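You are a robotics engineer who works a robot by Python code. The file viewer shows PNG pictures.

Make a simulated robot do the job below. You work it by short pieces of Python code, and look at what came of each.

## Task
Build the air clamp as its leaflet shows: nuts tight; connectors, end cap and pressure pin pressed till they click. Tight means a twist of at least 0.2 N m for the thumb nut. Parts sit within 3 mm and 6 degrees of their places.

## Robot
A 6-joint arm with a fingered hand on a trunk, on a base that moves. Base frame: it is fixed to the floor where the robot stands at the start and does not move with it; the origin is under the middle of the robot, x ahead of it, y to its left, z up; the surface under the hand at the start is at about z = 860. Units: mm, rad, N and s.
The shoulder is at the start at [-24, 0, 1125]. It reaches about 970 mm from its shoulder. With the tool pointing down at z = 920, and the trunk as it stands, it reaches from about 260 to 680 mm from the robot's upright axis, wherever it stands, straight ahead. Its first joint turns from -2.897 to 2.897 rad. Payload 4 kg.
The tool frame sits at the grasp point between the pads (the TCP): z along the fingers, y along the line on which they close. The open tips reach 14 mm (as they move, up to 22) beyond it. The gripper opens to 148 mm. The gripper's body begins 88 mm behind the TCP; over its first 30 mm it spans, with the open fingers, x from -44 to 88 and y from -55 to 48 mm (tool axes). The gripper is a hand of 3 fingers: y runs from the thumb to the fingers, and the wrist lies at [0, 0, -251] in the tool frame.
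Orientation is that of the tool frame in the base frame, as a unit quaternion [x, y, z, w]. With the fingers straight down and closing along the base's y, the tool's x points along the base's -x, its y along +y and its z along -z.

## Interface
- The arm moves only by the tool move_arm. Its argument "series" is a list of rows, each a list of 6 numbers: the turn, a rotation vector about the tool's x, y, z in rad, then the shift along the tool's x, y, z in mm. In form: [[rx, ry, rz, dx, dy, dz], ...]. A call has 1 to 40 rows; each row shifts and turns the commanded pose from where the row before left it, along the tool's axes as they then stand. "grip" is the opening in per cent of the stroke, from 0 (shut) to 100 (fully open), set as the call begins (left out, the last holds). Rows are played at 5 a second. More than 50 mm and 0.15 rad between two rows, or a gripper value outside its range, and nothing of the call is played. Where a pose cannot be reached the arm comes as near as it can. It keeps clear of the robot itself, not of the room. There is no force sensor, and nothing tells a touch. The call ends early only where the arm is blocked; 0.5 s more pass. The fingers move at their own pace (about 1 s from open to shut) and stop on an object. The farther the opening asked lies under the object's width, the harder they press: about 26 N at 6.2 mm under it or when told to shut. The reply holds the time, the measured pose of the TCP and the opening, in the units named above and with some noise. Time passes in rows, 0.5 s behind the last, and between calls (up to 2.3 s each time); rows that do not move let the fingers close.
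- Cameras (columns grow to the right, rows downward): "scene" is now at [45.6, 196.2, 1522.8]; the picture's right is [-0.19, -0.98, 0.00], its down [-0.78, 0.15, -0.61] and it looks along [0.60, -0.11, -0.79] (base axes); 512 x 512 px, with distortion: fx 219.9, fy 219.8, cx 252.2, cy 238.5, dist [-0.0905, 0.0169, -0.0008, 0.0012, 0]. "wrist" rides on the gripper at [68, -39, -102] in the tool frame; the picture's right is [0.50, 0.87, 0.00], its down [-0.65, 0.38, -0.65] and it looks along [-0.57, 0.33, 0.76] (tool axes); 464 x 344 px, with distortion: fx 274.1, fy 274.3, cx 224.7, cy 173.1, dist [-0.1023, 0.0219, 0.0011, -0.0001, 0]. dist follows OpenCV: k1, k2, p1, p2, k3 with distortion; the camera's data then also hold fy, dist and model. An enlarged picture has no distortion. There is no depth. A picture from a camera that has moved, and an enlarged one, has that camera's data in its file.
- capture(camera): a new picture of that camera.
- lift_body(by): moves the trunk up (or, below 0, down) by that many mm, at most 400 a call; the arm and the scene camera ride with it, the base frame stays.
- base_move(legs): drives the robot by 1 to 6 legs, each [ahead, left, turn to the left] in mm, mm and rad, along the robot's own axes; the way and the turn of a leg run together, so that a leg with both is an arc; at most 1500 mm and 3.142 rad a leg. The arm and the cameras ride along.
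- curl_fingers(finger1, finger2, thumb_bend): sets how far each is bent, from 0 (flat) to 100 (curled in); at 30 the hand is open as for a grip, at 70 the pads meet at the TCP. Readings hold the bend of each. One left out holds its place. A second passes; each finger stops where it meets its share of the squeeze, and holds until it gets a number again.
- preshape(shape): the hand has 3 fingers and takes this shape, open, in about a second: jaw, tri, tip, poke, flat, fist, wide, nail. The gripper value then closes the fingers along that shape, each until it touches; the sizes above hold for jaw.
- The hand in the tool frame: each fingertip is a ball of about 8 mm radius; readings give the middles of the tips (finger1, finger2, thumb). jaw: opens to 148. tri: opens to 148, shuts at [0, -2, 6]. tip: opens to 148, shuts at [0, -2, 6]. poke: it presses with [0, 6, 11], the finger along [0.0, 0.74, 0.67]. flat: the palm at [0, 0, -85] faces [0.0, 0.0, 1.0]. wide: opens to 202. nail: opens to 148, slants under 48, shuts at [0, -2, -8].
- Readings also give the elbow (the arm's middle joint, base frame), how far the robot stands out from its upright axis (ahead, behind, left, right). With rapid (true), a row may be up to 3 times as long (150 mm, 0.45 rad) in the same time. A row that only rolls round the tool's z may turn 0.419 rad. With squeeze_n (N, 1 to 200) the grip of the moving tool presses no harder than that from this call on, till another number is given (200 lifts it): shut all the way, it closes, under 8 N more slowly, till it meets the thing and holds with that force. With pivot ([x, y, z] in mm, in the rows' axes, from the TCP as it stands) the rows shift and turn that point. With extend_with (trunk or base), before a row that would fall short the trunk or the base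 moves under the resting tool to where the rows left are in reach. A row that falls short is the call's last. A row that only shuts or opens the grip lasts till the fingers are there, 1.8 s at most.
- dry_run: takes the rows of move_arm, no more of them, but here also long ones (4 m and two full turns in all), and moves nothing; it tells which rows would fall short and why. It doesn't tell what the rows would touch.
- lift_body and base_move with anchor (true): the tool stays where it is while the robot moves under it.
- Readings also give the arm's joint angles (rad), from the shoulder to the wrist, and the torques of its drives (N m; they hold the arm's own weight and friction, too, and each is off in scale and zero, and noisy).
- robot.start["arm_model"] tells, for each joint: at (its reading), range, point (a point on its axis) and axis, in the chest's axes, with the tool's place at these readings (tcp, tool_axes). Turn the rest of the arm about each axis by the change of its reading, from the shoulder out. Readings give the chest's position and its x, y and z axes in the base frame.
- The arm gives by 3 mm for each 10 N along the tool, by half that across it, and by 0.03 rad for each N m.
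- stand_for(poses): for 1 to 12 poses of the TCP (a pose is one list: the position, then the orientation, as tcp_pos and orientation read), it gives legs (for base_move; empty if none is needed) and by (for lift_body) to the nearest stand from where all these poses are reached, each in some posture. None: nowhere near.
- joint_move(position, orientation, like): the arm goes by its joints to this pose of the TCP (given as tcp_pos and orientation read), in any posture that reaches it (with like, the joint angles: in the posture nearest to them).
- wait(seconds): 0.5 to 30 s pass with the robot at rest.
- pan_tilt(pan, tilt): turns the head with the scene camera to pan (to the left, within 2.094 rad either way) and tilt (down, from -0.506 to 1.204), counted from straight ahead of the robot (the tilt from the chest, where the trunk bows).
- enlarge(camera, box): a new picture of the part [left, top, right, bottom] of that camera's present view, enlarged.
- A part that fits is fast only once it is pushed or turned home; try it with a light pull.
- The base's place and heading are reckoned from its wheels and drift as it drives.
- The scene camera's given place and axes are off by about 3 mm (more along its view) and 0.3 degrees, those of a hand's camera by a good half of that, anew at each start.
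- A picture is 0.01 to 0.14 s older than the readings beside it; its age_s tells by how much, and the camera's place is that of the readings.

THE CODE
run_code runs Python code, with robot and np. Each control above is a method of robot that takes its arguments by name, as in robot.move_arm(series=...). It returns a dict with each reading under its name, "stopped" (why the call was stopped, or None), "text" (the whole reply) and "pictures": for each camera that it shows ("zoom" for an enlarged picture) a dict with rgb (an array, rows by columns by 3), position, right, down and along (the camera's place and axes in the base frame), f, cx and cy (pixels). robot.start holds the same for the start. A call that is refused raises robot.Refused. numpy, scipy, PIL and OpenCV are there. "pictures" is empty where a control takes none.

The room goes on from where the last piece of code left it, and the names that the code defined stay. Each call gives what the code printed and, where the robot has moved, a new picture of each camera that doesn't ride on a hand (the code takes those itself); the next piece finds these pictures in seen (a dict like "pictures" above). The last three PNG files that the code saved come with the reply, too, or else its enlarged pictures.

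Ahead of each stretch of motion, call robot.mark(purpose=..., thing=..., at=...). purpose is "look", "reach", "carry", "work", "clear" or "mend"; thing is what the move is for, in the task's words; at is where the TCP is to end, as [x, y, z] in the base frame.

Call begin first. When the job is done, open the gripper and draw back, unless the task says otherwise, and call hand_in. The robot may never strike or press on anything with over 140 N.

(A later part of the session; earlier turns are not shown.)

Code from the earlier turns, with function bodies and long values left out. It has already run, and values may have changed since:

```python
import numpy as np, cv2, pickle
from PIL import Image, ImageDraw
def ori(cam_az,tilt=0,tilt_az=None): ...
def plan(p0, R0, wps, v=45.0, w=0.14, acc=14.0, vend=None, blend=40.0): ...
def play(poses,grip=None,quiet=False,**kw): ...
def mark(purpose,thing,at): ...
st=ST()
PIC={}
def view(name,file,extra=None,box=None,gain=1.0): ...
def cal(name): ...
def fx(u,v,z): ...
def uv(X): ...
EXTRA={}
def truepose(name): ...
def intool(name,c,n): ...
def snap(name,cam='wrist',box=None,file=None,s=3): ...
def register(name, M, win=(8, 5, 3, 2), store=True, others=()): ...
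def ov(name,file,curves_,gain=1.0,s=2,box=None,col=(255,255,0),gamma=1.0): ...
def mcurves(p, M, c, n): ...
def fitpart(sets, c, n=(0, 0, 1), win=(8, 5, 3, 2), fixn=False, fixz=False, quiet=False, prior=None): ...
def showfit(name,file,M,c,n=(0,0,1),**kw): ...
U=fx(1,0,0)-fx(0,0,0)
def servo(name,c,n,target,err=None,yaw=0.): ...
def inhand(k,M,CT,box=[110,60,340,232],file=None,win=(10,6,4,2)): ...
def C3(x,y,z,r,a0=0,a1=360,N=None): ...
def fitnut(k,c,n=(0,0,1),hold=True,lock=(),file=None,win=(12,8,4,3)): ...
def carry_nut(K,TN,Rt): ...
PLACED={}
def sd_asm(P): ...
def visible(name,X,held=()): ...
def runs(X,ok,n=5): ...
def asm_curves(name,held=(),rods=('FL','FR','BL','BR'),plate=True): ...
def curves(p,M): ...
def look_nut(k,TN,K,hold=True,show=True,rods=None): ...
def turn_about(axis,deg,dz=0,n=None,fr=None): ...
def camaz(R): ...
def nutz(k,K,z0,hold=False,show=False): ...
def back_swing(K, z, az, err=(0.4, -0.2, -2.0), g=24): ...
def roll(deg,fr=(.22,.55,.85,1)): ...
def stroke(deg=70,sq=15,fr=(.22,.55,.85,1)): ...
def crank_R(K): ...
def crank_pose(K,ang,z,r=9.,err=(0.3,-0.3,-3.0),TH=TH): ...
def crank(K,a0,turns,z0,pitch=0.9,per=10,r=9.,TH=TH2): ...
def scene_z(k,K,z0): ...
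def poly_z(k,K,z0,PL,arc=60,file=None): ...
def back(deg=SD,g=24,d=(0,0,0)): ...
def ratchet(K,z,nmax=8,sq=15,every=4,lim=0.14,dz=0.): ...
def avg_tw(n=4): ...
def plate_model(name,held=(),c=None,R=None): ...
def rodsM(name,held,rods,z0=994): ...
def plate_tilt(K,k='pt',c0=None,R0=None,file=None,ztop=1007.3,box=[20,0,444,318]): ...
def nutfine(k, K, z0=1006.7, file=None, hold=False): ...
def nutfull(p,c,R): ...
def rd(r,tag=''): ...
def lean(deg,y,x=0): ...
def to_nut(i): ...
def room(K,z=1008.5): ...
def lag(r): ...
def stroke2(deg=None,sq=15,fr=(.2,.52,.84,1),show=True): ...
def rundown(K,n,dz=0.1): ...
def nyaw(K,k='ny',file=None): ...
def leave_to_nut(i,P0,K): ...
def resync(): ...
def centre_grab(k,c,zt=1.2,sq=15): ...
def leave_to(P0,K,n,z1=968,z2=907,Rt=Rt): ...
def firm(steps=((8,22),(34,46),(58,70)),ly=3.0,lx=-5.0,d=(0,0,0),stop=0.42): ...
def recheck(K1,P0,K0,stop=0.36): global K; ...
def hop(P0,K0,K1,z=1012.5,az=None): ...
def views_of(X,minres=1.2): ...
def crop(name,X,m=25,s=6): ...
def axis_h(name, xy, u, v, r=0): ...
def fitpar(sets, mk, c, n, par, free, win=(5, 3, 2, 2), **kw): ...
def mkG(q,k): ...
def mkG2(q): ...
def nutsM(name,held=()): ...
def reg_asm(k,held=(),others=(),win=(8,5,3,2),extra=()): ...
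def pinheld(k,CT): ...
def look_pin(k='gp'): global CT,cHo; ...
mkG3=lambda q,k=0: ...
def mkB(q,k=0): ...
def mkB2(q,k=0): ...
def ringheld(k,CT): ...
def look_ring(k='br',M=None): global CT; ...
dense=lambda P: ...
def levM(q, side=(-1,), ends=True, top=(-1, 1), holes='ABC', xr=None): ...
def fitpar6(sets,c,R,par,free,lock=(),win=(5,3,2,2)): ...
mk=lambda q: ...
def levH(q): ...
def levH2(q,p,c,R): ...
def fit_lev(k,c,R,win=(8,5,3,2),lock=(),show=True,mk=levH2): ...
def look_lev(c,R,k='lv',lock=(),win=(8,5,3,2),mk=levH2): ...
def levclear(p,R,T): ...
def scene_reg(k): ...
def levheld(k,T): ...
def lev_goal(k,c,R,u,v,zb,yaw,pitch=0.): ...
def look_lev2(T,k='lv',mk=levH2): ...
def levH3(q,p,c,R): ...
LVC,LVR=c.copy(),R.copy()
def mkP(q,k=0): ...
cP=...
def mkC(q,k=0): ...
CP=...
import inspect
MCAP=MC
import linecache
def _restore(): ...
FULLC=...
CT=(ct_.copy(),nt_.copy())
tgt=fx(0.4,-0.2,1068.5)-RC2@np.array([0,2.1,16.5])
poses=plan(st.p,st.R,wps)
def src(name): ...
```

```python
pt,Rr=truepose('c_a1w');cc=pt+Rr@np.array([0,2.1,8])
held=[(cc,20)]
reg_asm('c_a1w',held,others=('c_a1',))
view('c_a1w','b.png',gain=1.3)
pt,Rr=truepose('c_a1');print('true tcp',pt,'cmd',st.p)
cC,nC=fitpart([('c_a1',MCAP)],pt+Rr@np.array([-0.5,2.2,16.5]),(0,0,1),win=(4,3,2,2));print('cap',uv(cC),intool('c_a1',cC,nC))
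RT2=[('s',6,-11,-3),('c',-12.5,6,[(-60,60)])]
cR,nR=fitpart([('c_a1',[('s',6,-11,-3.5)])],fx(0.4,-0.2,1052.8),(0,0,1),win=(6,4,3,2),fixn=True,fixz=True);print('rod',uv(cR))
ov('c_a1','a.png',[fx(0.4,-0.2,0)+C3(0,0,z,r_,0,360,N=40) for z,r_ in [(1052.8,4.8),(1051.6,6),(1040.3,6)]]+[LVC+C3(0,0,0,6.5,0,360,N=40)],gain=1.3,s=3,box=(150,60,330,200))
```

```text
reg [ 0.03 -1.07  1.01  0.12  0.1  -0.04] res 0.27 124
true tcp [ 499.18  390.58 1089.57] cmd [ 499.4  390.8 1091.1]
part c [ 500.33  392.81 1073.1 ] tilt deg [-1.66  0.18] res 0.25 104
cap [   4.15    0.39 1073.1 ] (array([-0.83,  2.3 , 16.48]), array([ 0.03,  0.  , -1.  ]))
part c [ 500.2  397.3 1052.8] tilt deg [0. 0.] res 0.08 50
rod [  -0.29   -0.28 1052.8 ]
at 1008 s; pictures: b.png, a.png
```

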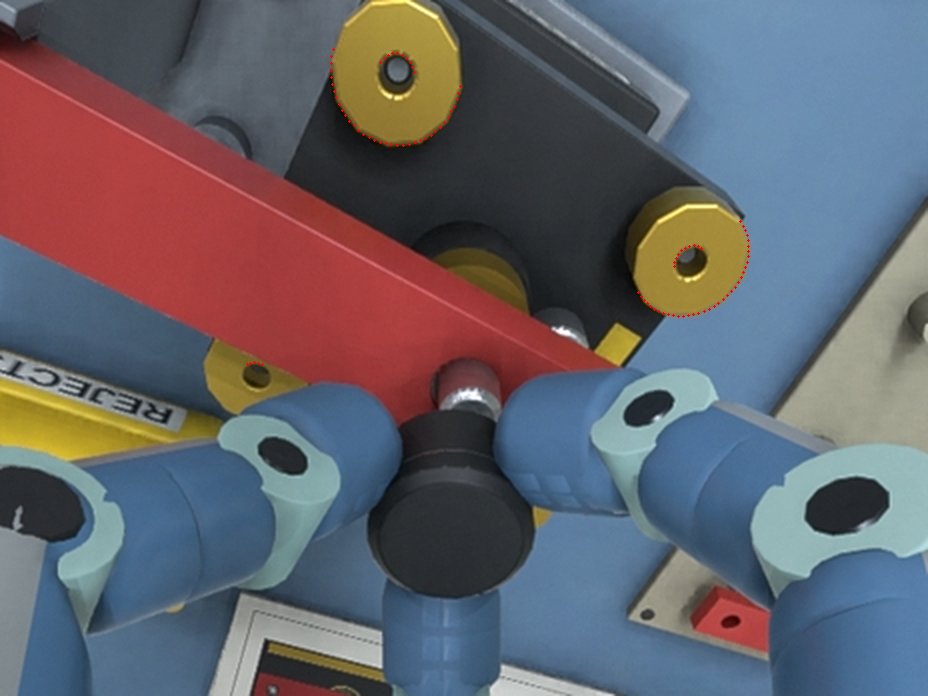

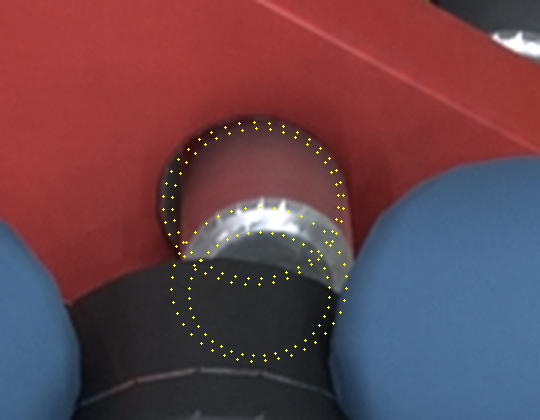

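```python
ROD=np.array([-0.1,-0.25])
n_half=nC+np.array([0,0,1.]);n_half/=np.linalg.norm(n_half)
pT,RT_=servo('c_a1',cC,n_half,fx(*ROD,1057.5))
print(pT,st.p)
mark('carry','end cap',pT)
r=play(plan(st.p,st.R,[(pT,RT_)],v=10,acc=6))
snap('c_a2',box=[150,70,310,190],s=2);snap('c_a2w',box=[90,0,370,210],s=2)
pt,Rr=truepose('c_a2w');reg_asm('c_a2w',[(pt+Rr@np.array([0,2.1,8]),20)],others=('c_a2',))
pt,Rr=truepose('c_a2');print('true tcp',pt,'cmd',st.p)
cC,nC=fitpart([('c_a2',MCAP)],pt+Rr@np.array([-0.8,2.3,16.5]),(0,0,1),win=(4,3,2,2));print('cap',uv(cC),intool('c_a2',cC,nC))
showfit('c_a2','a.png',FULLC,cC,nC,gain=1.6)
view('c_a2w','b.png',gain=1.3)
```

```text
[ 499.51  395.07 1075.51] [ 499.4  390.8 1091.1]
t 1008.7 tcp [ 501.7  396.1 1072.6] err [ 2.19  1.03 -2.91] rot err deg [0.1  0.42 0.  ] w 21.0 stopped None
  tips [[15.4, 9.1, 4.8], [-16.9, 9.4, 5.0], [0.2, -16.0, 4.9]] q [-0.456, 0.319, 0.0, 1.606, -0.049, 1.105, -0.632] tau [-0.85, -23.52, -0.3, -5.46, -0.15, 0.1, -0.07]
reg [-0.44 -0.79  0.06  0.05  0.03 -0.12] res 0.25 118
true tcp [ 501.24  395.74 1072.48] cmd [ 499.51  395.07 1075.51]
part c [ 502.09  398.01 1055.99] tilt deg [-0.55  0.03] res 0.27 102
cap [  -1.21    1.51 1055.99] (array([-0.86,  2.31, 16.48]), array([ 0.03,  0.  , -1.  ]))
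at 1009 s; pictures: scene, a.png, b.png
```

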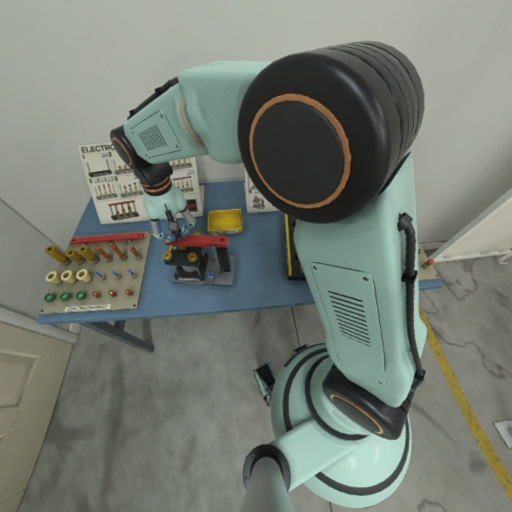

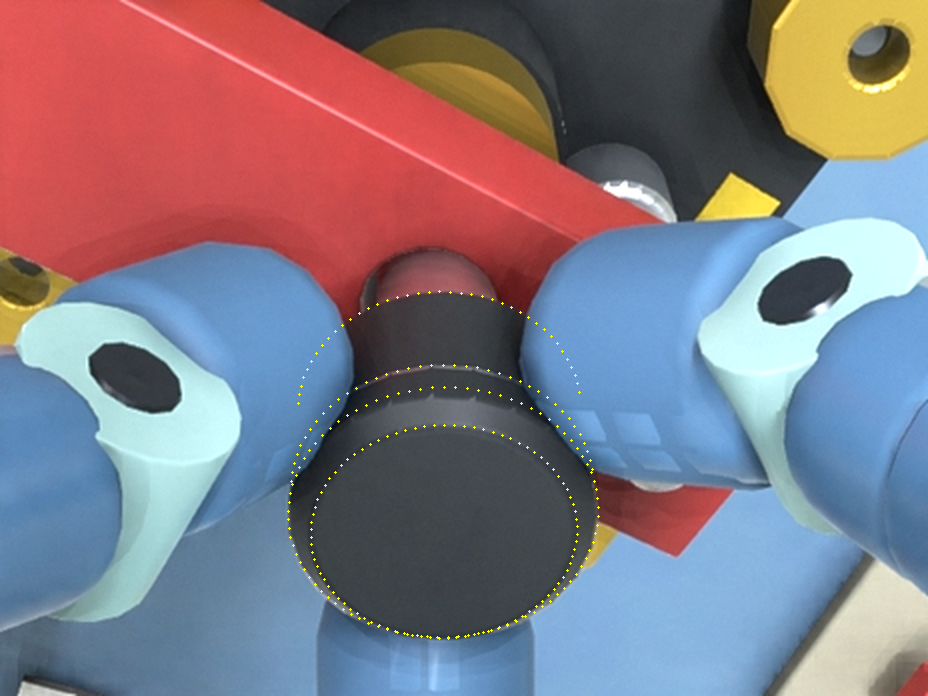

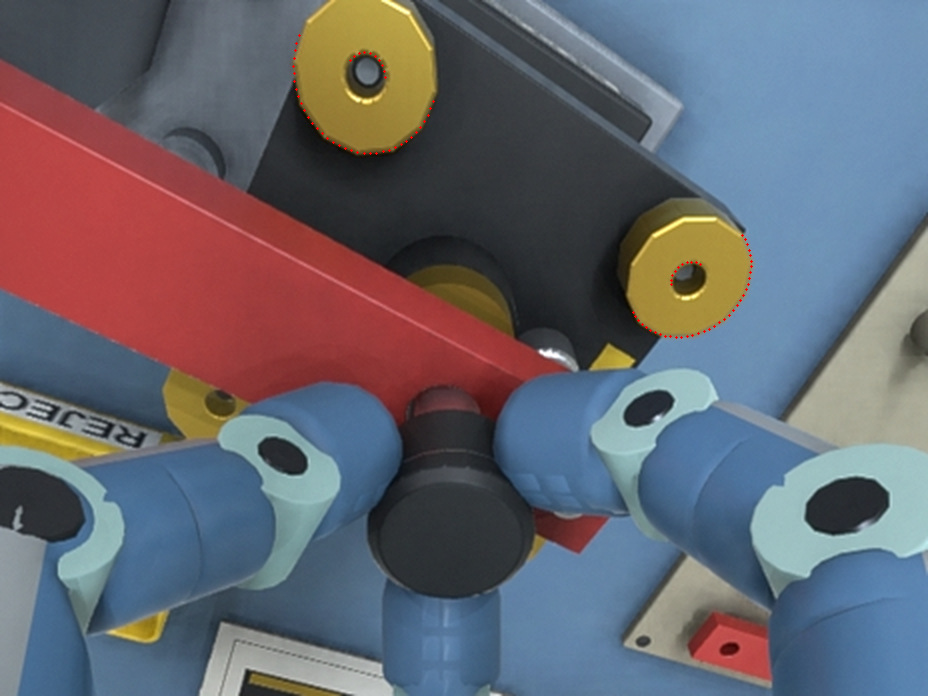

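```python
pT,RT_=servo('c_a2',cC,None,fx(*ROD,1055.0))
print(pT-st.p)
mark('carry','end cap',pT-[0,0,6])
r=play([(pT,RT_),(pT-[0,0,1.5],RT_),(pT-[0,0,3.5],RT_),(pT-[0,0,6],RT_)])
def capchk(k,ct0,file='a.png',file2=None):
    snap(k,box=[150,70,310,190],s=2);snap(k+'w',box=[90,0,370,210],s=2)
    pt,Rr=truepose(k+'w');reg_asm(k+'w',[(pt+Rr@np.array([0,2.1,8]),20)],others=(k,))
    pt,Rr=truepose(k);print('true tcp',pt,'cmd',st.p)
    c,n=fitpart([(k,MCAP)],pt+Rr@np.array(ct0),(0,0,1),win=(4,3,2,2));print('cap',uv(c),intool(k,c,n))
    showfit(k,file,FULLC,c,n,gain=1.4)
    if file2:view(k+'w',file2,gain=1.3)
    return c,n
cC,nC=capchk('c_a3',[-0.8,2.3,16.5])
```

```text
[-1.88 -0.89 -0.99]
t 1009.8 tcp [ 499.5  395.3 1067.4] err [ 1.87  1.12 -1.11] rot err deg [0.1  0.31 0.  ] w 21.0 stopped None
  tips [[15.4, 9.1, 4.8], [-16.9, 9.4, 5.0], [0.2, -16.0, 4.9]] q [-0.456, 0.323, 0.0, 1.621, -0.049, 1.086, -0.63] tau [-0.89, -22.18, -0.46, -5.34, -0.05, -0.03, -0.11]
reg [-0.28 -0.84  0.95  0.04  0.07 -0.2 ] res 0.25 123
true tcp [ 499.68  395.47 1066.28] cmd [ 497.63  394.18 1068.51]
part c [ 500.29  397.57 1050.1 ] tilt deg [-0.02  0.6 ] res 0.23 103
cap [  -0.56   -0.22 1050.1 ] (array([-0.62,  2.1 , 16.18]), array([ 0.02,  0.01, -1.  ]))
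at 1010 s; pictures: scene, a.png
```

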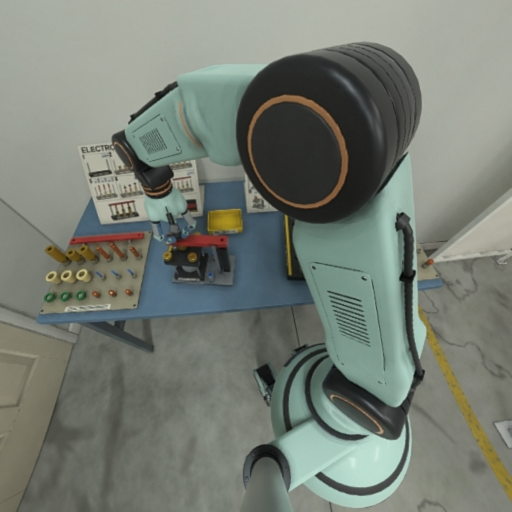

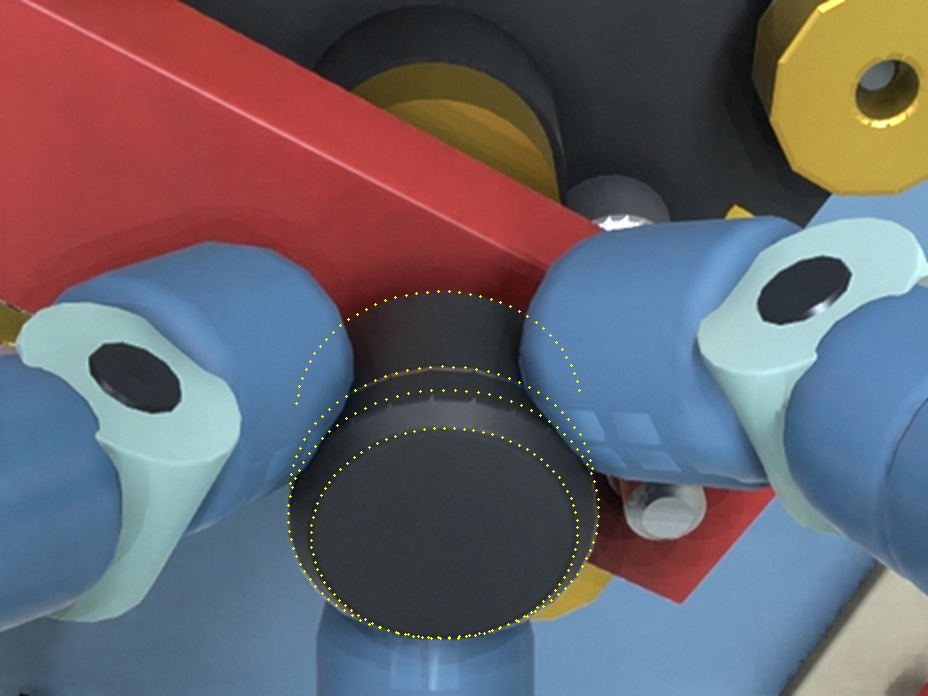

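```python
p0=st.p.copy()+0.3*U
mark('work','end cap',p0-[0,0,5])
r=play([(p0-[0,0,1.5],st.R),(p0-[0,0,3.2],st.R),(p0-[0,0,5],st.R)])
cC,nC=capchk('c_a4',[-0.6,2.1,16.2])
```

```text
t 1010.8 tcp [ 499.7  395.3 1062.3] err [ 2.11  1.42 -1.21] rot err deg [0.1  0.31 0.  ] w 20.9 stopped None
  tips [[15.4, 9.1, 4.8], [-16.9, 9.4, 5.0], [0.2, -16.0, 4.9]] q [-0.457, 0.325, 0.0, 1.632, -0.051, 1.072, -0.628] tau [-1.06, -22.55, -0.6, -5.23, -0.03, 0.09, -0.1]
reg [-0.15 -0.82  0.51  0.05  0.07 -0.19] res 0.29 91
true tcp [ 498.71  395.3  1061.24] cmd [ 497.59  393.88 1063.51]
part c [ 499.44  397.53 1045.03] tilt deg [-0.55 -0.18] res 0.20 103
cap [  -0.42   -1.06 1045.03] (array([-0.71,  2.25, 16.21]), array([ 0.03, -0.  , -1.  ]))
at 1011 s; pictures: scene, a.png
```

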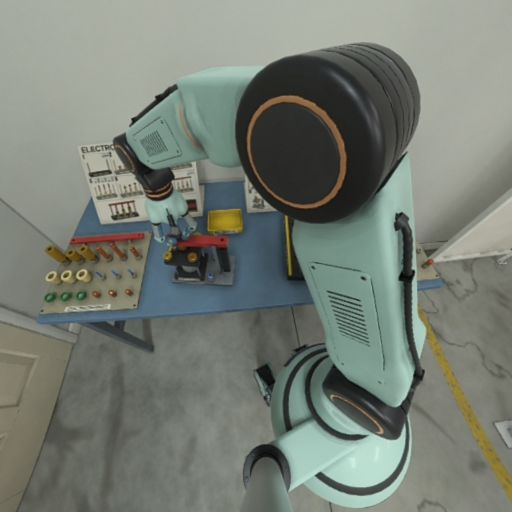

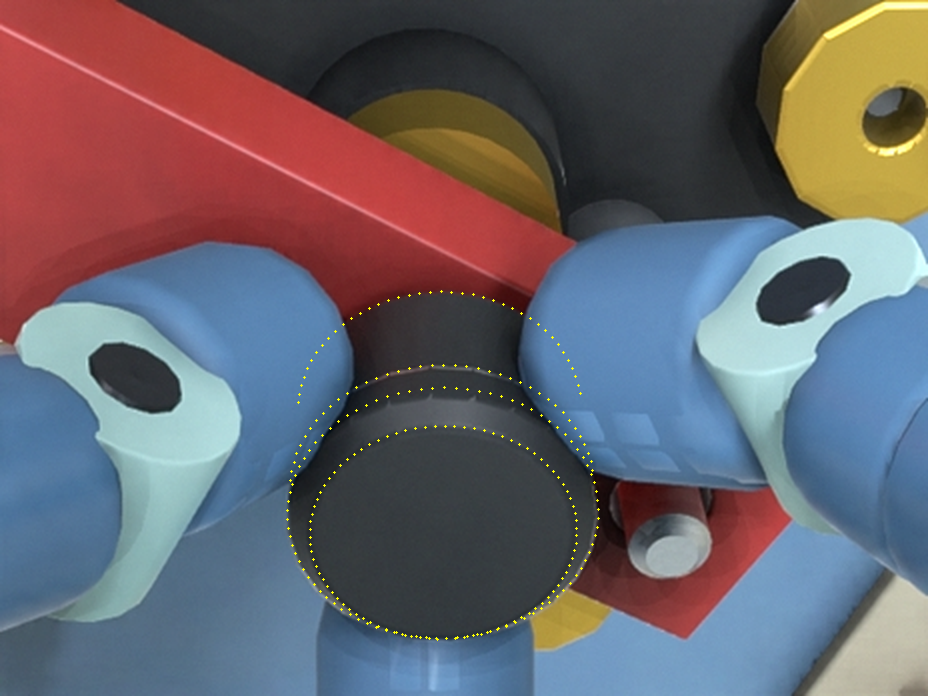

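```python
p0=st.p.copy()
mark('clear','end cap',p0+[0,0,22])
r=play([(p0-[0,0,1.0],st.R),(p0-[0,0,1.0],st.R)],quiet=True,grip=28,squeeze_n=15)
r=play([(p0+[0,0,5],st.R),(p0+[0,0,14],st.R),(p0+[0,0,22],st.R)])
k='c_b1'
snap(k,box=[150,50,310,170],s=2);snap(k+'w',box=[90,0,370,210],s=2)
reg_asm(k+'w',[],others=(k,))
pt,Rr=truepose(k);print('true tcp',pt,'cmd',st.p)
cC,nC=fitpart([(k,MCAP)],fx(-0.2,-0.3,1043.5),(0,0,1),win=(10,6,3,2));print('cap',uv(cC),intool(k,cC,nC))
showfit(k,'a.png',FULLC,cC,nC,gain=1.4)
view(k+'w','b.png',gain=1.3)
```

```text
t 1013.1 tcp [ 499.1  396.6 1082.9] err [ 1.51  2.72 -2.61] rot err deg [0.1  0.31 0.  ] w 43.0 stopped None
  tips [[25.2, 15.2, 6.0], [-24.6, 14.5, 4.5], [-0.4, -29.3, 6.0]] q [-0.461, 0.307, 0.0, 1.597, -0.049, 1.126, -0.627] tau [-0.59, -22.31, -0.62, -5.63, -0.05, 0.25, -0.11]
reg [ 0.22 -0.42  0.67  0.07  0.01  0.  ] res 0.27 198
true tcp [ 498.73  396.67 1082.34] cmd [ 497.59  393.88 1085.51]
part c [ 499.24  397.76 1042.13] tilt deg [-0.26 -1.31] res 0.18 86
cap [  -0.63   -1.29 1042.13] (array([-1.02,  1.01, 40.2 ]), array([ 0.02, -0.02, -1.  ]))
at 1013 s; pictures: scene, a.png, b.png
```

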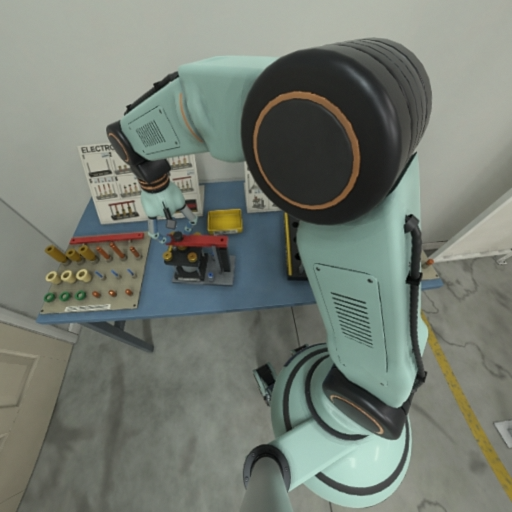

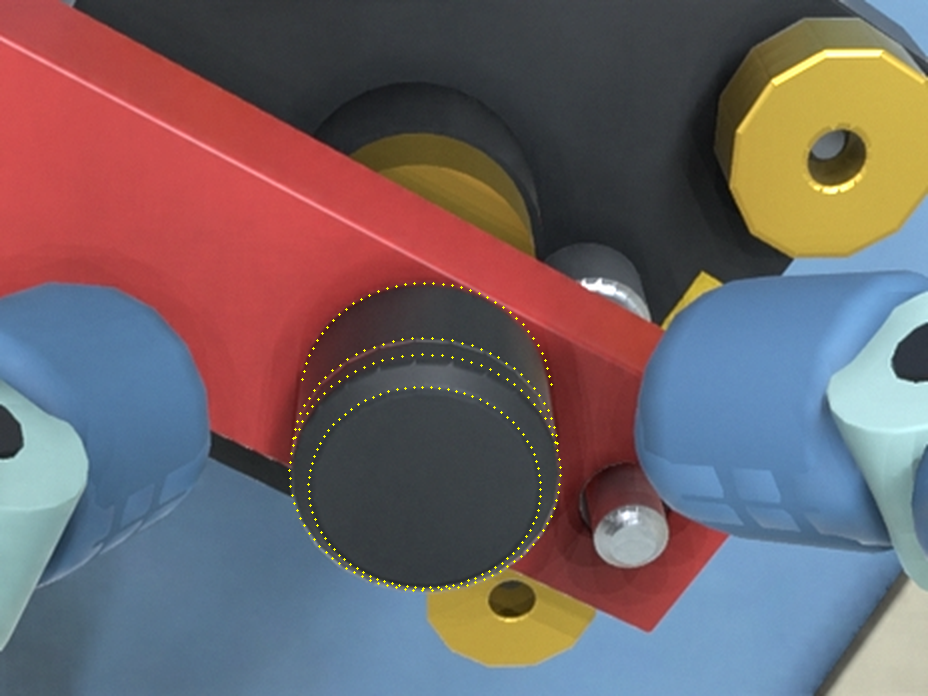

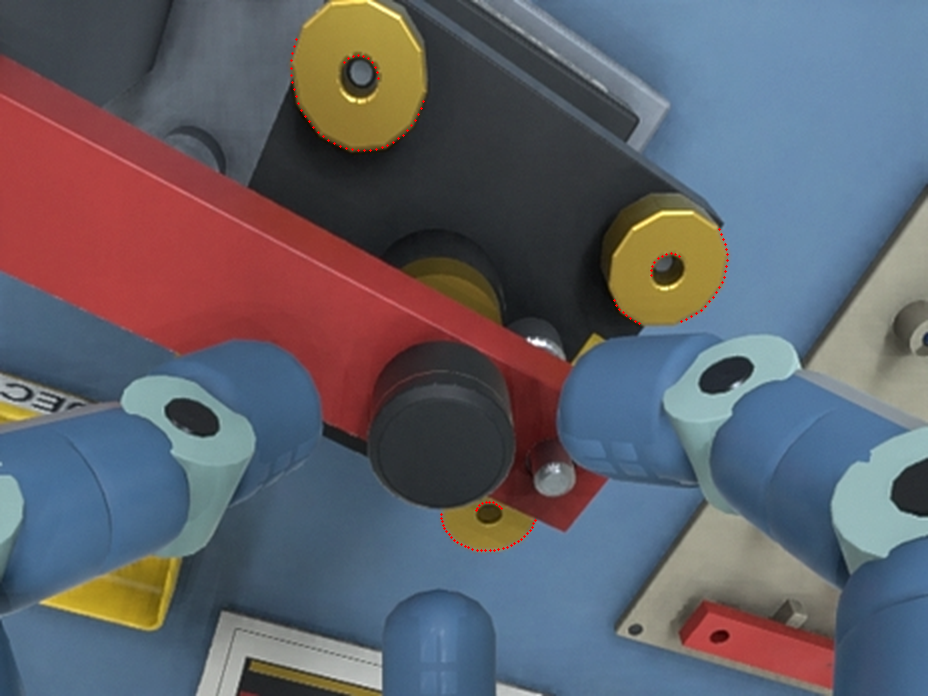

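```python
pt,Rr=truepose('c_b1')
d=fx(-0.2,-0.4,0)-pt;d[2]=0;print(d)
p0=st.p.copy()+d
mark('work','end cap',p0-[0,0,18])
r=play([(p0,st.R)]*2,grip=0,squeeze_n=15)
r=play([(p0-[0,0,z],st.R) for z in (4,7,9.5,12)])
snap('c_b2',box=[150,70,310,190],s=2,file='a.png')
```

```text
[1.34 0.56 0.  ]
t 1014.0 tcp [ 499.1  396.4 1083.9] err [ 0.17  1.96 -1.61] rot err deg [0.1  0.31 0.  ] w 22.7 stopped None
  tips [[17.0, 10.1, 5.8], [-18.9, 10.8, 4.3], [-0.1, -17.3, 6.1]] q [-0.459, 0.309, 0.0, 1.593, -0.049, 1.129, -0.628] tau [-0.79, -22.54, -0.31, -5.56, -0.08, 0.18, -0.12]
t 1015.4 tcp [ 500.2  395.4 1074.3] err [1.27 0.96 0.79] rot err deg [0.1  0.31 0.  ] w 2.2 stopped None
  tips [[4.8, 6.1, 5.0], [-7.9, 4.7, 0.5], [0.1, -3.4, 5.2]] q [-0.457, 0.318, 0.0, 1.609, -0.047, 1.105, -0.63] tau [-0.42, -16.01, -0.31, -4.42, -0.29, -0.31, -0.07]
at 1015 s; pictures: scene, a.png
```

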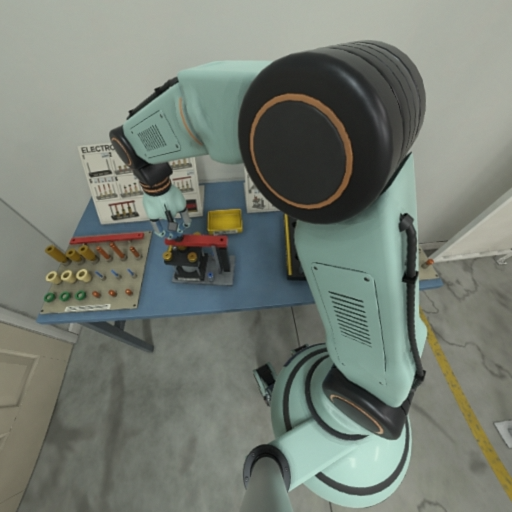

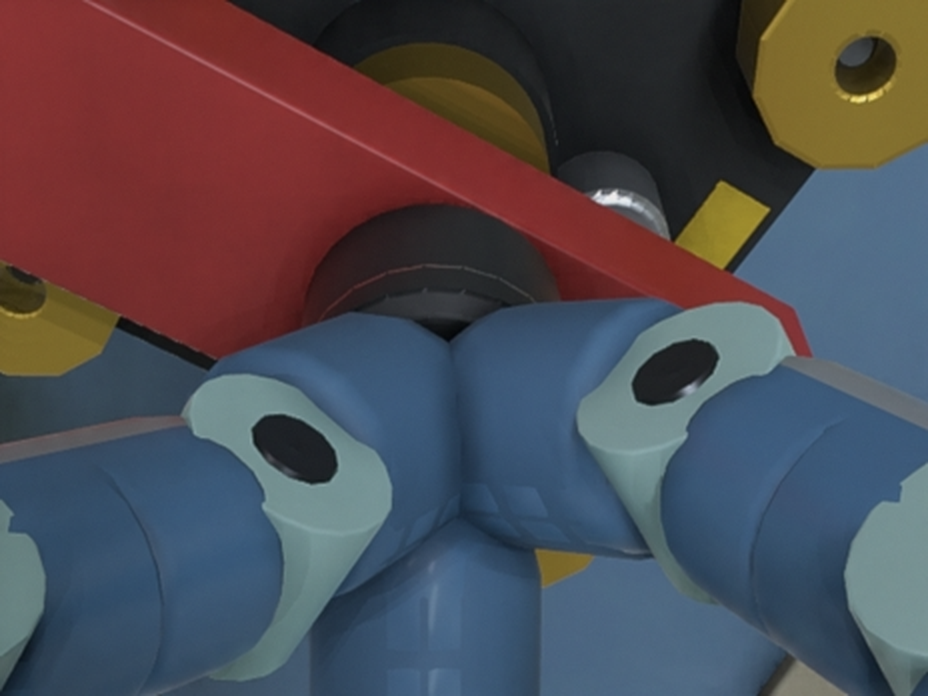

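```python
MCB=[('c',0,CP['r'],[(-65,65)]),('c',CP['hm'],CP['r'],[(-45,45)])]
def capz(k):
    snap(k,box=[150,70,310,190],s=2);snap(k+'w',box=[90,0,370,210],s=2)
    pt,Rr=truepose(k+'w');reg_asm(k+'w',[(pt+Rr@np.array([0,0,4]),22)],others=(k,))
    c,n=fitpart([(k,MCB)],fx(-0.3,-0.6,1041.5),(0,0,1),win=(8,5,3,2),fixn=True)
    o=np.array(cal(k)['position']);ray=(c-o);w=fx(-0.1,-0.25,0)-o;t=(w[:2]@ray[:2])/(ray[:2]@ray[:2]);print('cap',uv(c),'on the axis: z',(o+t*ray)[2],'tcp',truepose(k)[0])
    return c
capz('c_b2')
p1=st.p.copy()
r=play([(p1-[0,0,z],st.R) for z in (2.5,5,7.5)])
c=capz('c_b3');showfit('c_b3','a.png',MCB,c,gain=1.4)
```

```text
reg [-0.43 -0.82  0.48  0.09  0.13 -0.07] res 0.27 152
part c [ 500.24  397.8  1039.89] tilt deg [0. 0.] res 0.16 50
cap [  -0.78   -0.29 1039.89] on the axis: z 1040.4367273291532 tcp [ 499.25  395.91 1073.58]
t 1016.5 tcp [ 499.4  396.6 1076. ] err [0.47 2.16 9.99] rot err deg [ 0.42 -0.06 -0.  ] w 0.0 stopped None
  tips [[5.6, 4.6, 6.1], [-7.3, 4.8, 5.7], [-0.1, -5.2, 5.6]] q [-0.457, 0.316, 0.0, 1.609, -0.049, 1.1, -0.628] tau [0.23, -3.33, -0.75, -0.2, -0.37, -0.2, -0.18]
reg [-0.62 -1.57  0.98  0.12  0.11 -0.12] res 0.29 150
part c [ 500.65  397.49 1038.31] tilt deg [0. 0.] res 0.19 55
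cap [  -0.53    0.15 1038.31] on the axis: z 1039.2924891389275 tcp [ 499.37  396.4  1074.35]
at 1017 s; pictures: scene, a.png
```

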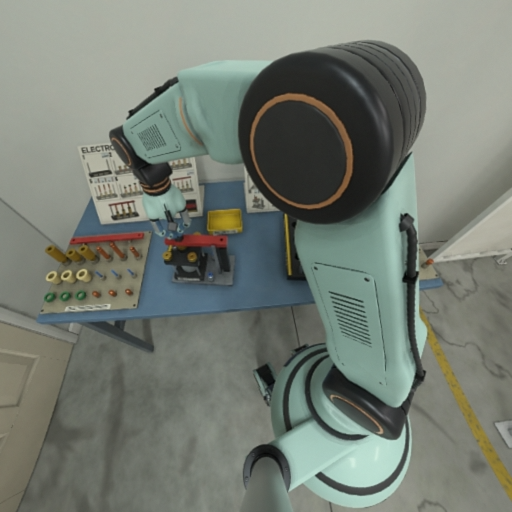

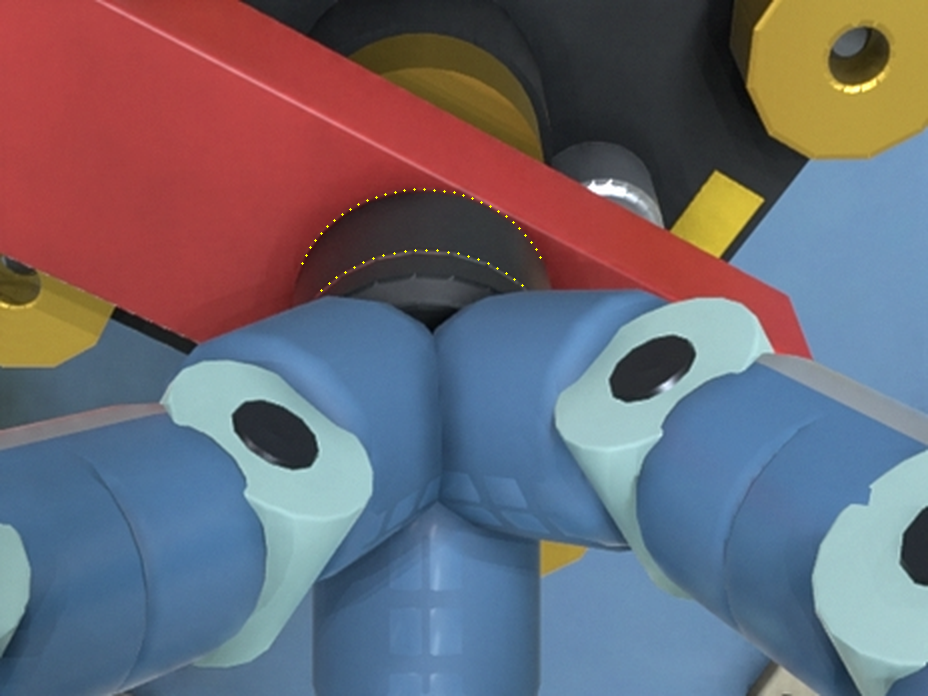

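```python
p1=st.p.copy()
mark('reach','end cap',fx(-0.1,-0.25,1060))
r=play([(p1+[0,0,z],st.R) for z in (5,10,13)],quiet=True)
r=play([(p1+[0,0,14],st.R)]*2,grip=28,squeeze_n=15)
k='c_b4'
snap(k,box=[150,50,310,170],s=2);snap(k+'w',box=[90,0,370,210],s=2)
reg_asm(k+'w',[],others=(k,))
pt,Rr=truepose(k);print('true tcp',pt,'cmd',st.p)
cC,nC=fitpart([(k,MCAP)],fx(-0.2,-0.3,1040.3),(0,0,1),win=(8,5,3,2));print('cap',uv(cC),intool(k,cC,nC))
showfit(k,'a.png',FULLC,cC,nC,gain=1.4)
```

```text
t 1018.7 tcp [ 500.4  395.7 1078.8] err [ 1.47  1.26 -1.21] rot err deg [0.09 0.19 0.  ] w 42.1 stopped None
  tips [[24.8, 14.8, 5.7], [-24.7, 12.8, 6.3], [-0.4, -29.0, 5.9]] q [-0.457, 0.312, 0.0, 1.604, -0.049, 1.114, -0.628] tau [-0.76, -22.32, -0.58, -5.31, -0.06, 0.22, -0.15]
reg [-0.18 -0.68  0.91  0.03  0.07 -0.19] res 0.39 179
true tcp [ 499.63  395.76 1077.26] cmd [ 498.93  394.44 1080.01]
part c [ 499.69  397.09 1040.37] tilt deg [-0.09  0.57] res 0.44 107
cap [  -0.02   -0.75 1040.37] (array([-0.48,  1.2 , 36.88]), array([ 0.02,  0.01, -1.  ]))
at 1019 s; pictures: scene, a.png
```

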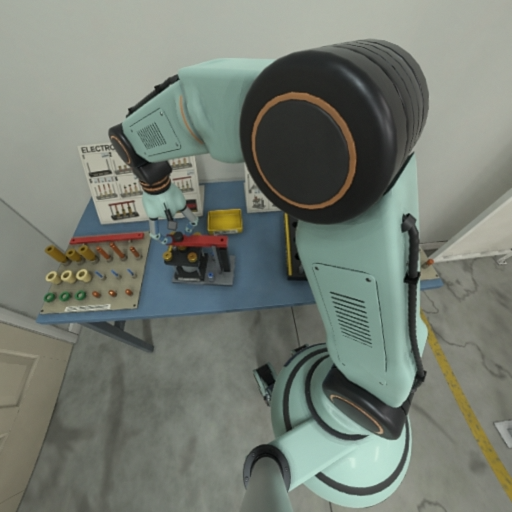

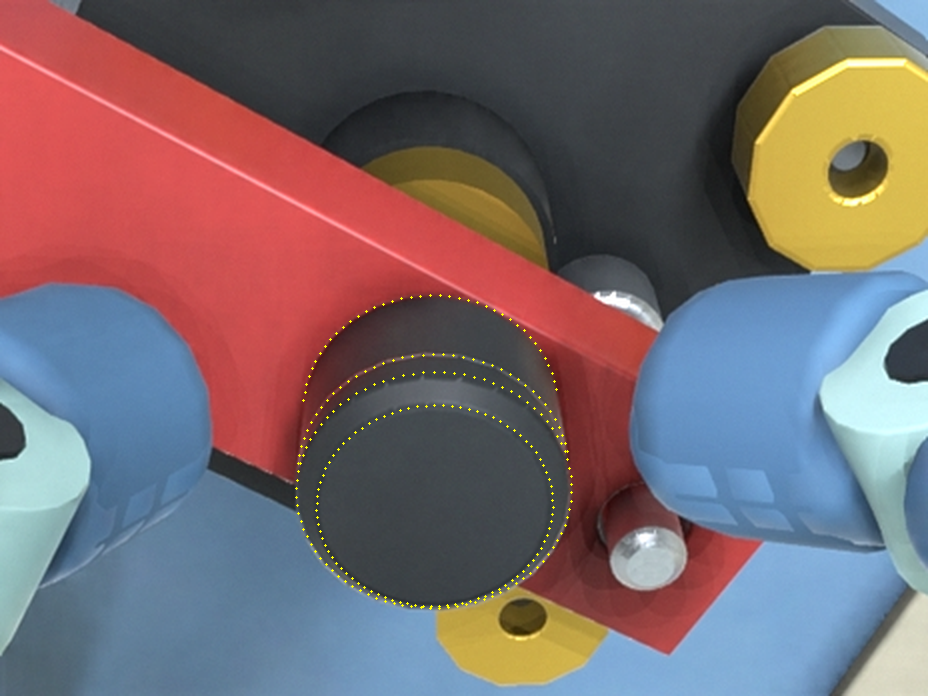

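```python
pT,_=servo('c_b4',cC,None,cC)   # same place
pt,Rr=truepose('c_b4')
want=cC-Rr@np.array([-0.2,1.8,19.6])
pT=st.p+(want-pt);print(pT-st.p)
mark('reach','end cap',pT)
r=play(plan(st.p,st.R,[(pT,st.R)],v=8,acc=5),quiet=True)
r=play([(pT,st.R)]*4,grip=0,squeeze_n=8)
def capnow(k,c0):
    snap(k,box=[150,70,310,190],s=2);snap(k+'w',box=[90,0,370,210],s=2)
    pt,Rr=truepose(k+'w');reg_asm(k+'w',[(pt+Rr@np.array([0,2.1,8]),20)],others=(k,))
    c,n=fitpart([(k,MCAP)],c0,(0,0,1),win=(6,4,3,2));print('cap',uv(c),intool(k,c,n)[0],'tcp',truepose(k)[0])
    return c,n
c1,n1=capnow('c_p0',cC);showfit('c_p0','a.png',FULLC,c1,n1,gain=1.4)
```

```text
[ -0.06  -0.53 -17.29]
t 1021.2 tcp [ 500.7  395.5 1060.7] err [ 1.84  1.59 -2.03] rot err deg [0.09 0.19 0.  ] w 22.2 stopped None
  tips [[17.0, 8.8, 5.7], [-15.2, 9.2, 5.0], [-0.2, -16.9, 5.4]] q [-0.456, 0.33, 0.0, 1.627, -0.049, 1.075, -0.63] tau [-0.76, -23.41, -0.55, -6.07, -0.17, 0.14, -0.11]
reg [-0.06 -0.13  0.94  0.02  0.09 -0.22] res 0.28 88
part c [ 499.53  397.54 1040.55] tilt deg [-0.06 -1.59] res 0.25 105
cap [  -0.44   -0.97 1040.55] [ 0.56  1.34 20.16] tcp [ 500.23  396.04 1060.69]
at 1021 s; pictures: scene, a.png
```

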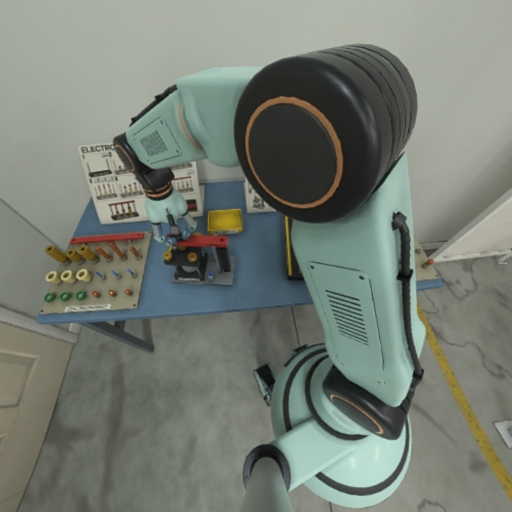

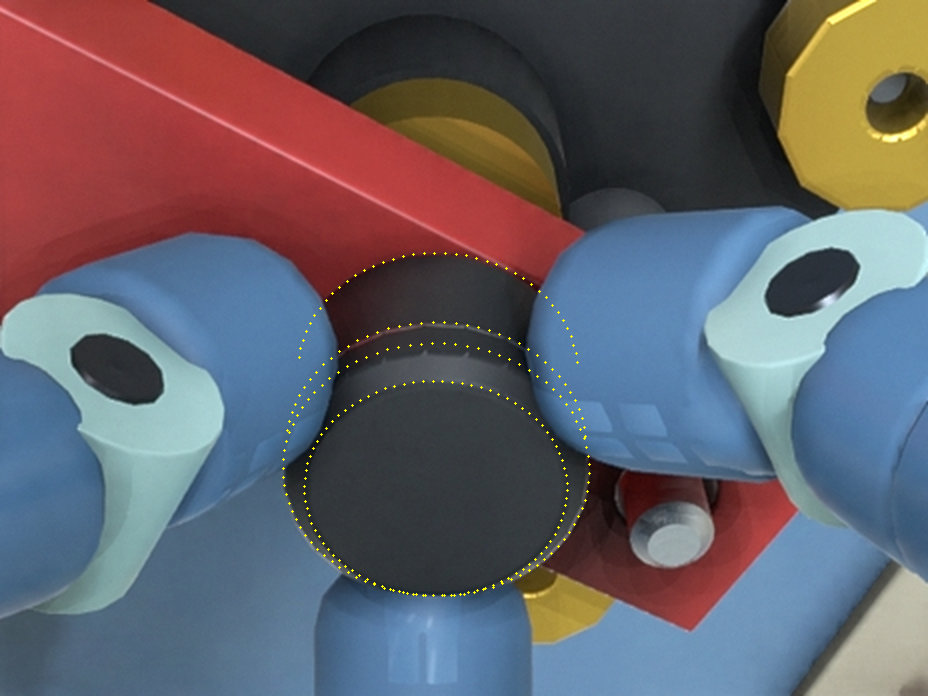

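```python
p1=st.p.copy()
mark('work','end cap',p1+[0,0,3.5])
r=play([(p1+[0,0,1.8],st.R),(p1+[0,0,3.5],st.R)])
c2,n2=capnow('c_p1',c1+[0,0,0.7]);showfit('c_p1','a.png',FULLC,c2,n2,gain=1.4)
```

```text
t 1022.1 tcp [ 501.   395.7 1062.6] err [ 2.14  1.79 -3.63] rot err deg [-0.03  0.2   0.  ] w 22.2 stopped None
  tips [[17.0, 8.8, 5.7], [-15.2, 9.2, 5.0], [-0.2, -16.9, 5.4]] q [-0.456, 0.326, 0.0, 1.625, -0.049, 1.079, -0.63] tau [-1.23, -24.98, -0.49, -6.78, -0.16, 0.19, -0.11]
reg [-0.22 -1.11 -0.12  0.06  0.07 -0.15] res 0.26 104
part c [ 499.57  396.98 1042.09] tilt deg [-0.25 -1.44] res 0.24 92
cap [   0.11   -0.87 1042.09] [ 0.5   1.26 20.62] tcp [ 500.23  395.58 1062.7 ]
at 1022 s; pictures: scene, a.png
```

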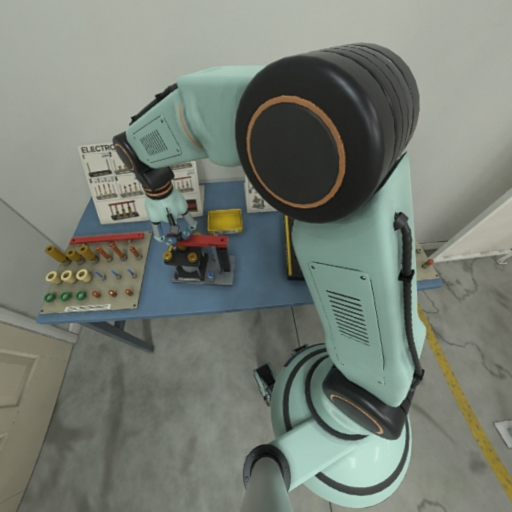

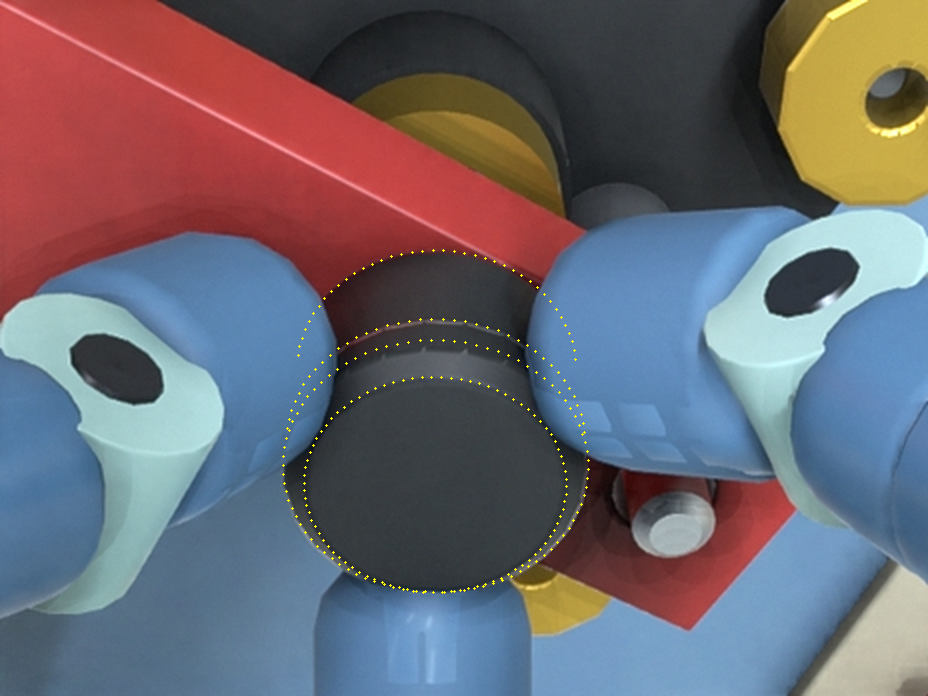

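```python
a=PIC['c_p0']['rgb'].astype(float);b=PIC['c_p1']['rgb'].astype(float)
import cv2
def shift(a,b,box):
    x0,y0,x1,y1=box;A=a[y0:y1,x0:x1].astype(np.float32);B=b[y0-8:y1+8,x0-8:x1+8].astype(np.float32)
    A=cv2.resize(A,None,fx=4,fy=4,interpolation=cv2.INTER_CUBIC);B=cv2.resize(B,None,fx=4,fy=4,interpolation=cv2.INTER_CUBIC)
    m=cv2.matchTemplate(B,A,cv2.TM_CCOEFF_NORMED);j,i=np.unravel_index(m.argmax(),m.shape);return (i/4-8,j/4-8,round(float(m.max()),3))
for nm,box in dict(cap=(170,120,270,175),captop=(160,260,280,305),levcorner=(325,295,365,322),pin=(312,250,360,287),boss=(165,10,280,35),brass=(200,32,270,58),nut=(425,30,455,70)).items():print(nm,shift(a,b,box))
im=np.concatenate([PIC['c_p0w']['rgb'],PIC['c_p1w']['rgb']],1);Image.fromarray(im).resize((1392,522),Image.LANCZOS).save('a.png')
d=np.clip(128+2*(b/b.mean()-a/a.mean())*a.mean(),0,255).astype(np.uint8);Image.fromarray(d).resize((928,696)).save('b.png')
```

```text
cap (np.float64(-0.25), np.float64(-1.5), 0.992)
captop (np.float64(-0.25), np.float64(-2.0), 0.941)
levcorner (np.float64(-0.75), np.float64(-0.25), 0.998)
pin (np.float64(0.75), np.float64(-5.25), 0.985)
boss (np.float64(1.75), np.float64(-2.0), 0.968)
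brass (np.float64(1.5), np.float64(-2.5), 0.991)
nut (np.float64(-0.25), np.float64(-2.75), 0.997)
at 1022 s; pictures: a.png, b.png
```

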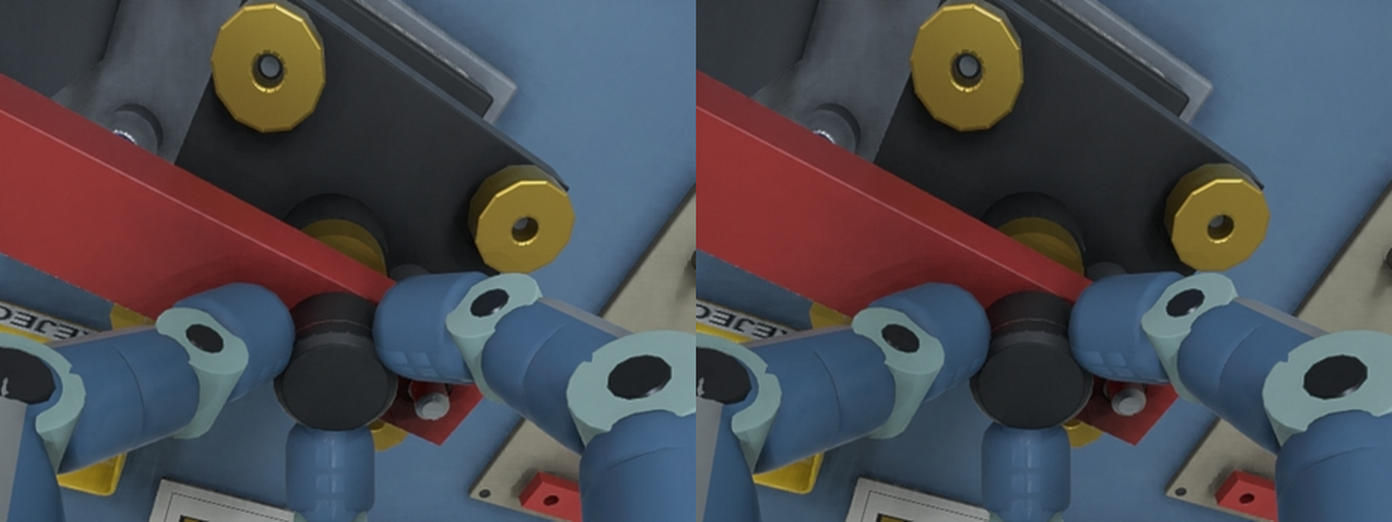

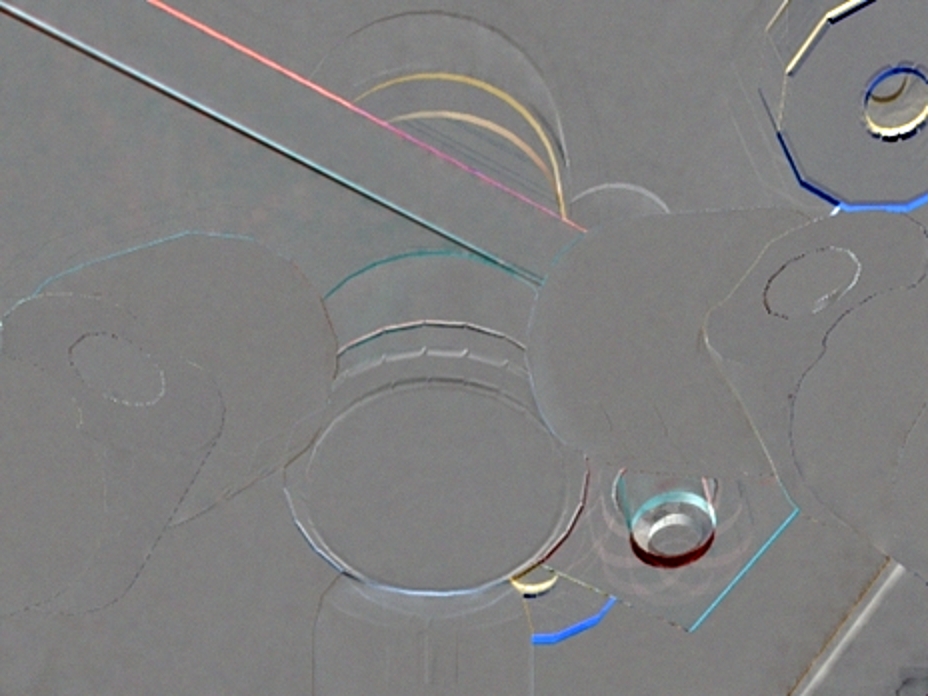

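```python
p1=st.p.copy()
mark('work','end cap',p1-[0,0,5])
r=play([(p1-[0,0,2.5],st.R),(p1-[0,0,5],st.R)])
c3,n3=capnow('c_p2',c1)
RP=ori(120)
tg=np.array(cP)+[0,0,30]
p0=st.p.copy()
wps=[(p0+[0,0,40],st.R),(np.array([560,150,1110.]),ori(180)),(np.array([560,-150,1070.]),ori(145)),(tg+[10,25,40],ori(123)),(tg,RP)]
poses=plan(st.p,st.R,wps)
print(len(poses));
for p,R_ in poses:print(np.round(p),end=' ')
```

```text
t 1022.7 tcp [ 500.8  395.4 1061.3] err [1.94 1.49 0.07] rot err deg [0.2  0.18 0.  ] w 22.3 stopped None
  tips [[15.9, 8.7, 5.2], [-15.2, 9.2, 5.0], [-0.2, -16.9, 5.4]] q [-0.456, 0.332, 0.0, 1.628, -0.049, 1.07, -0.63] tau [-0.67, -19.82, -0.53, -4.76, -0.15, -0.08, -0.07]
reg [ 0.26 -0.74  0.75  0.04  0.06 -0.13] res 0.30 100
part c [ 499.75  397.27 1040.51] tilt deg [-0.46 -0.31] res 0.24 104
cap [  -0.2    -0.72 1040.51] [ 0.39  1.   19.59] tcp [ 500.28  396.1  1060.09]
23
[ 499.  394. 1075.] [ 500.  388. 1097.] [ 509.  353. 1103.] [ 520.  310. 1104.] [ 531.  267. 1106.] [ 541.  224. 1107.] [ 552.  181. 1109.] [ 559.  138. 1108.] [ 560.   94. 1103.] [ 560.   50. 1097.] [ 560.    6. 1091.] [ 560.  -37. 1085.] [ 560.  -81. 1079.] [ 559. -125. 1073.] [ 551. -166. 1063.] [ 535. -205. 1050.] [ 518. -243. 1035.] [ 501. -281. 1021.] [ 483. -319. 1007.] [ 466. -357.  992.] [ 452. -389.  974.] [ 445. -404.  953.] [ 442. -411.  941.]
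at 1023 s; pictures: scene, 1263_zoom.png, 1264_zoom.png
```

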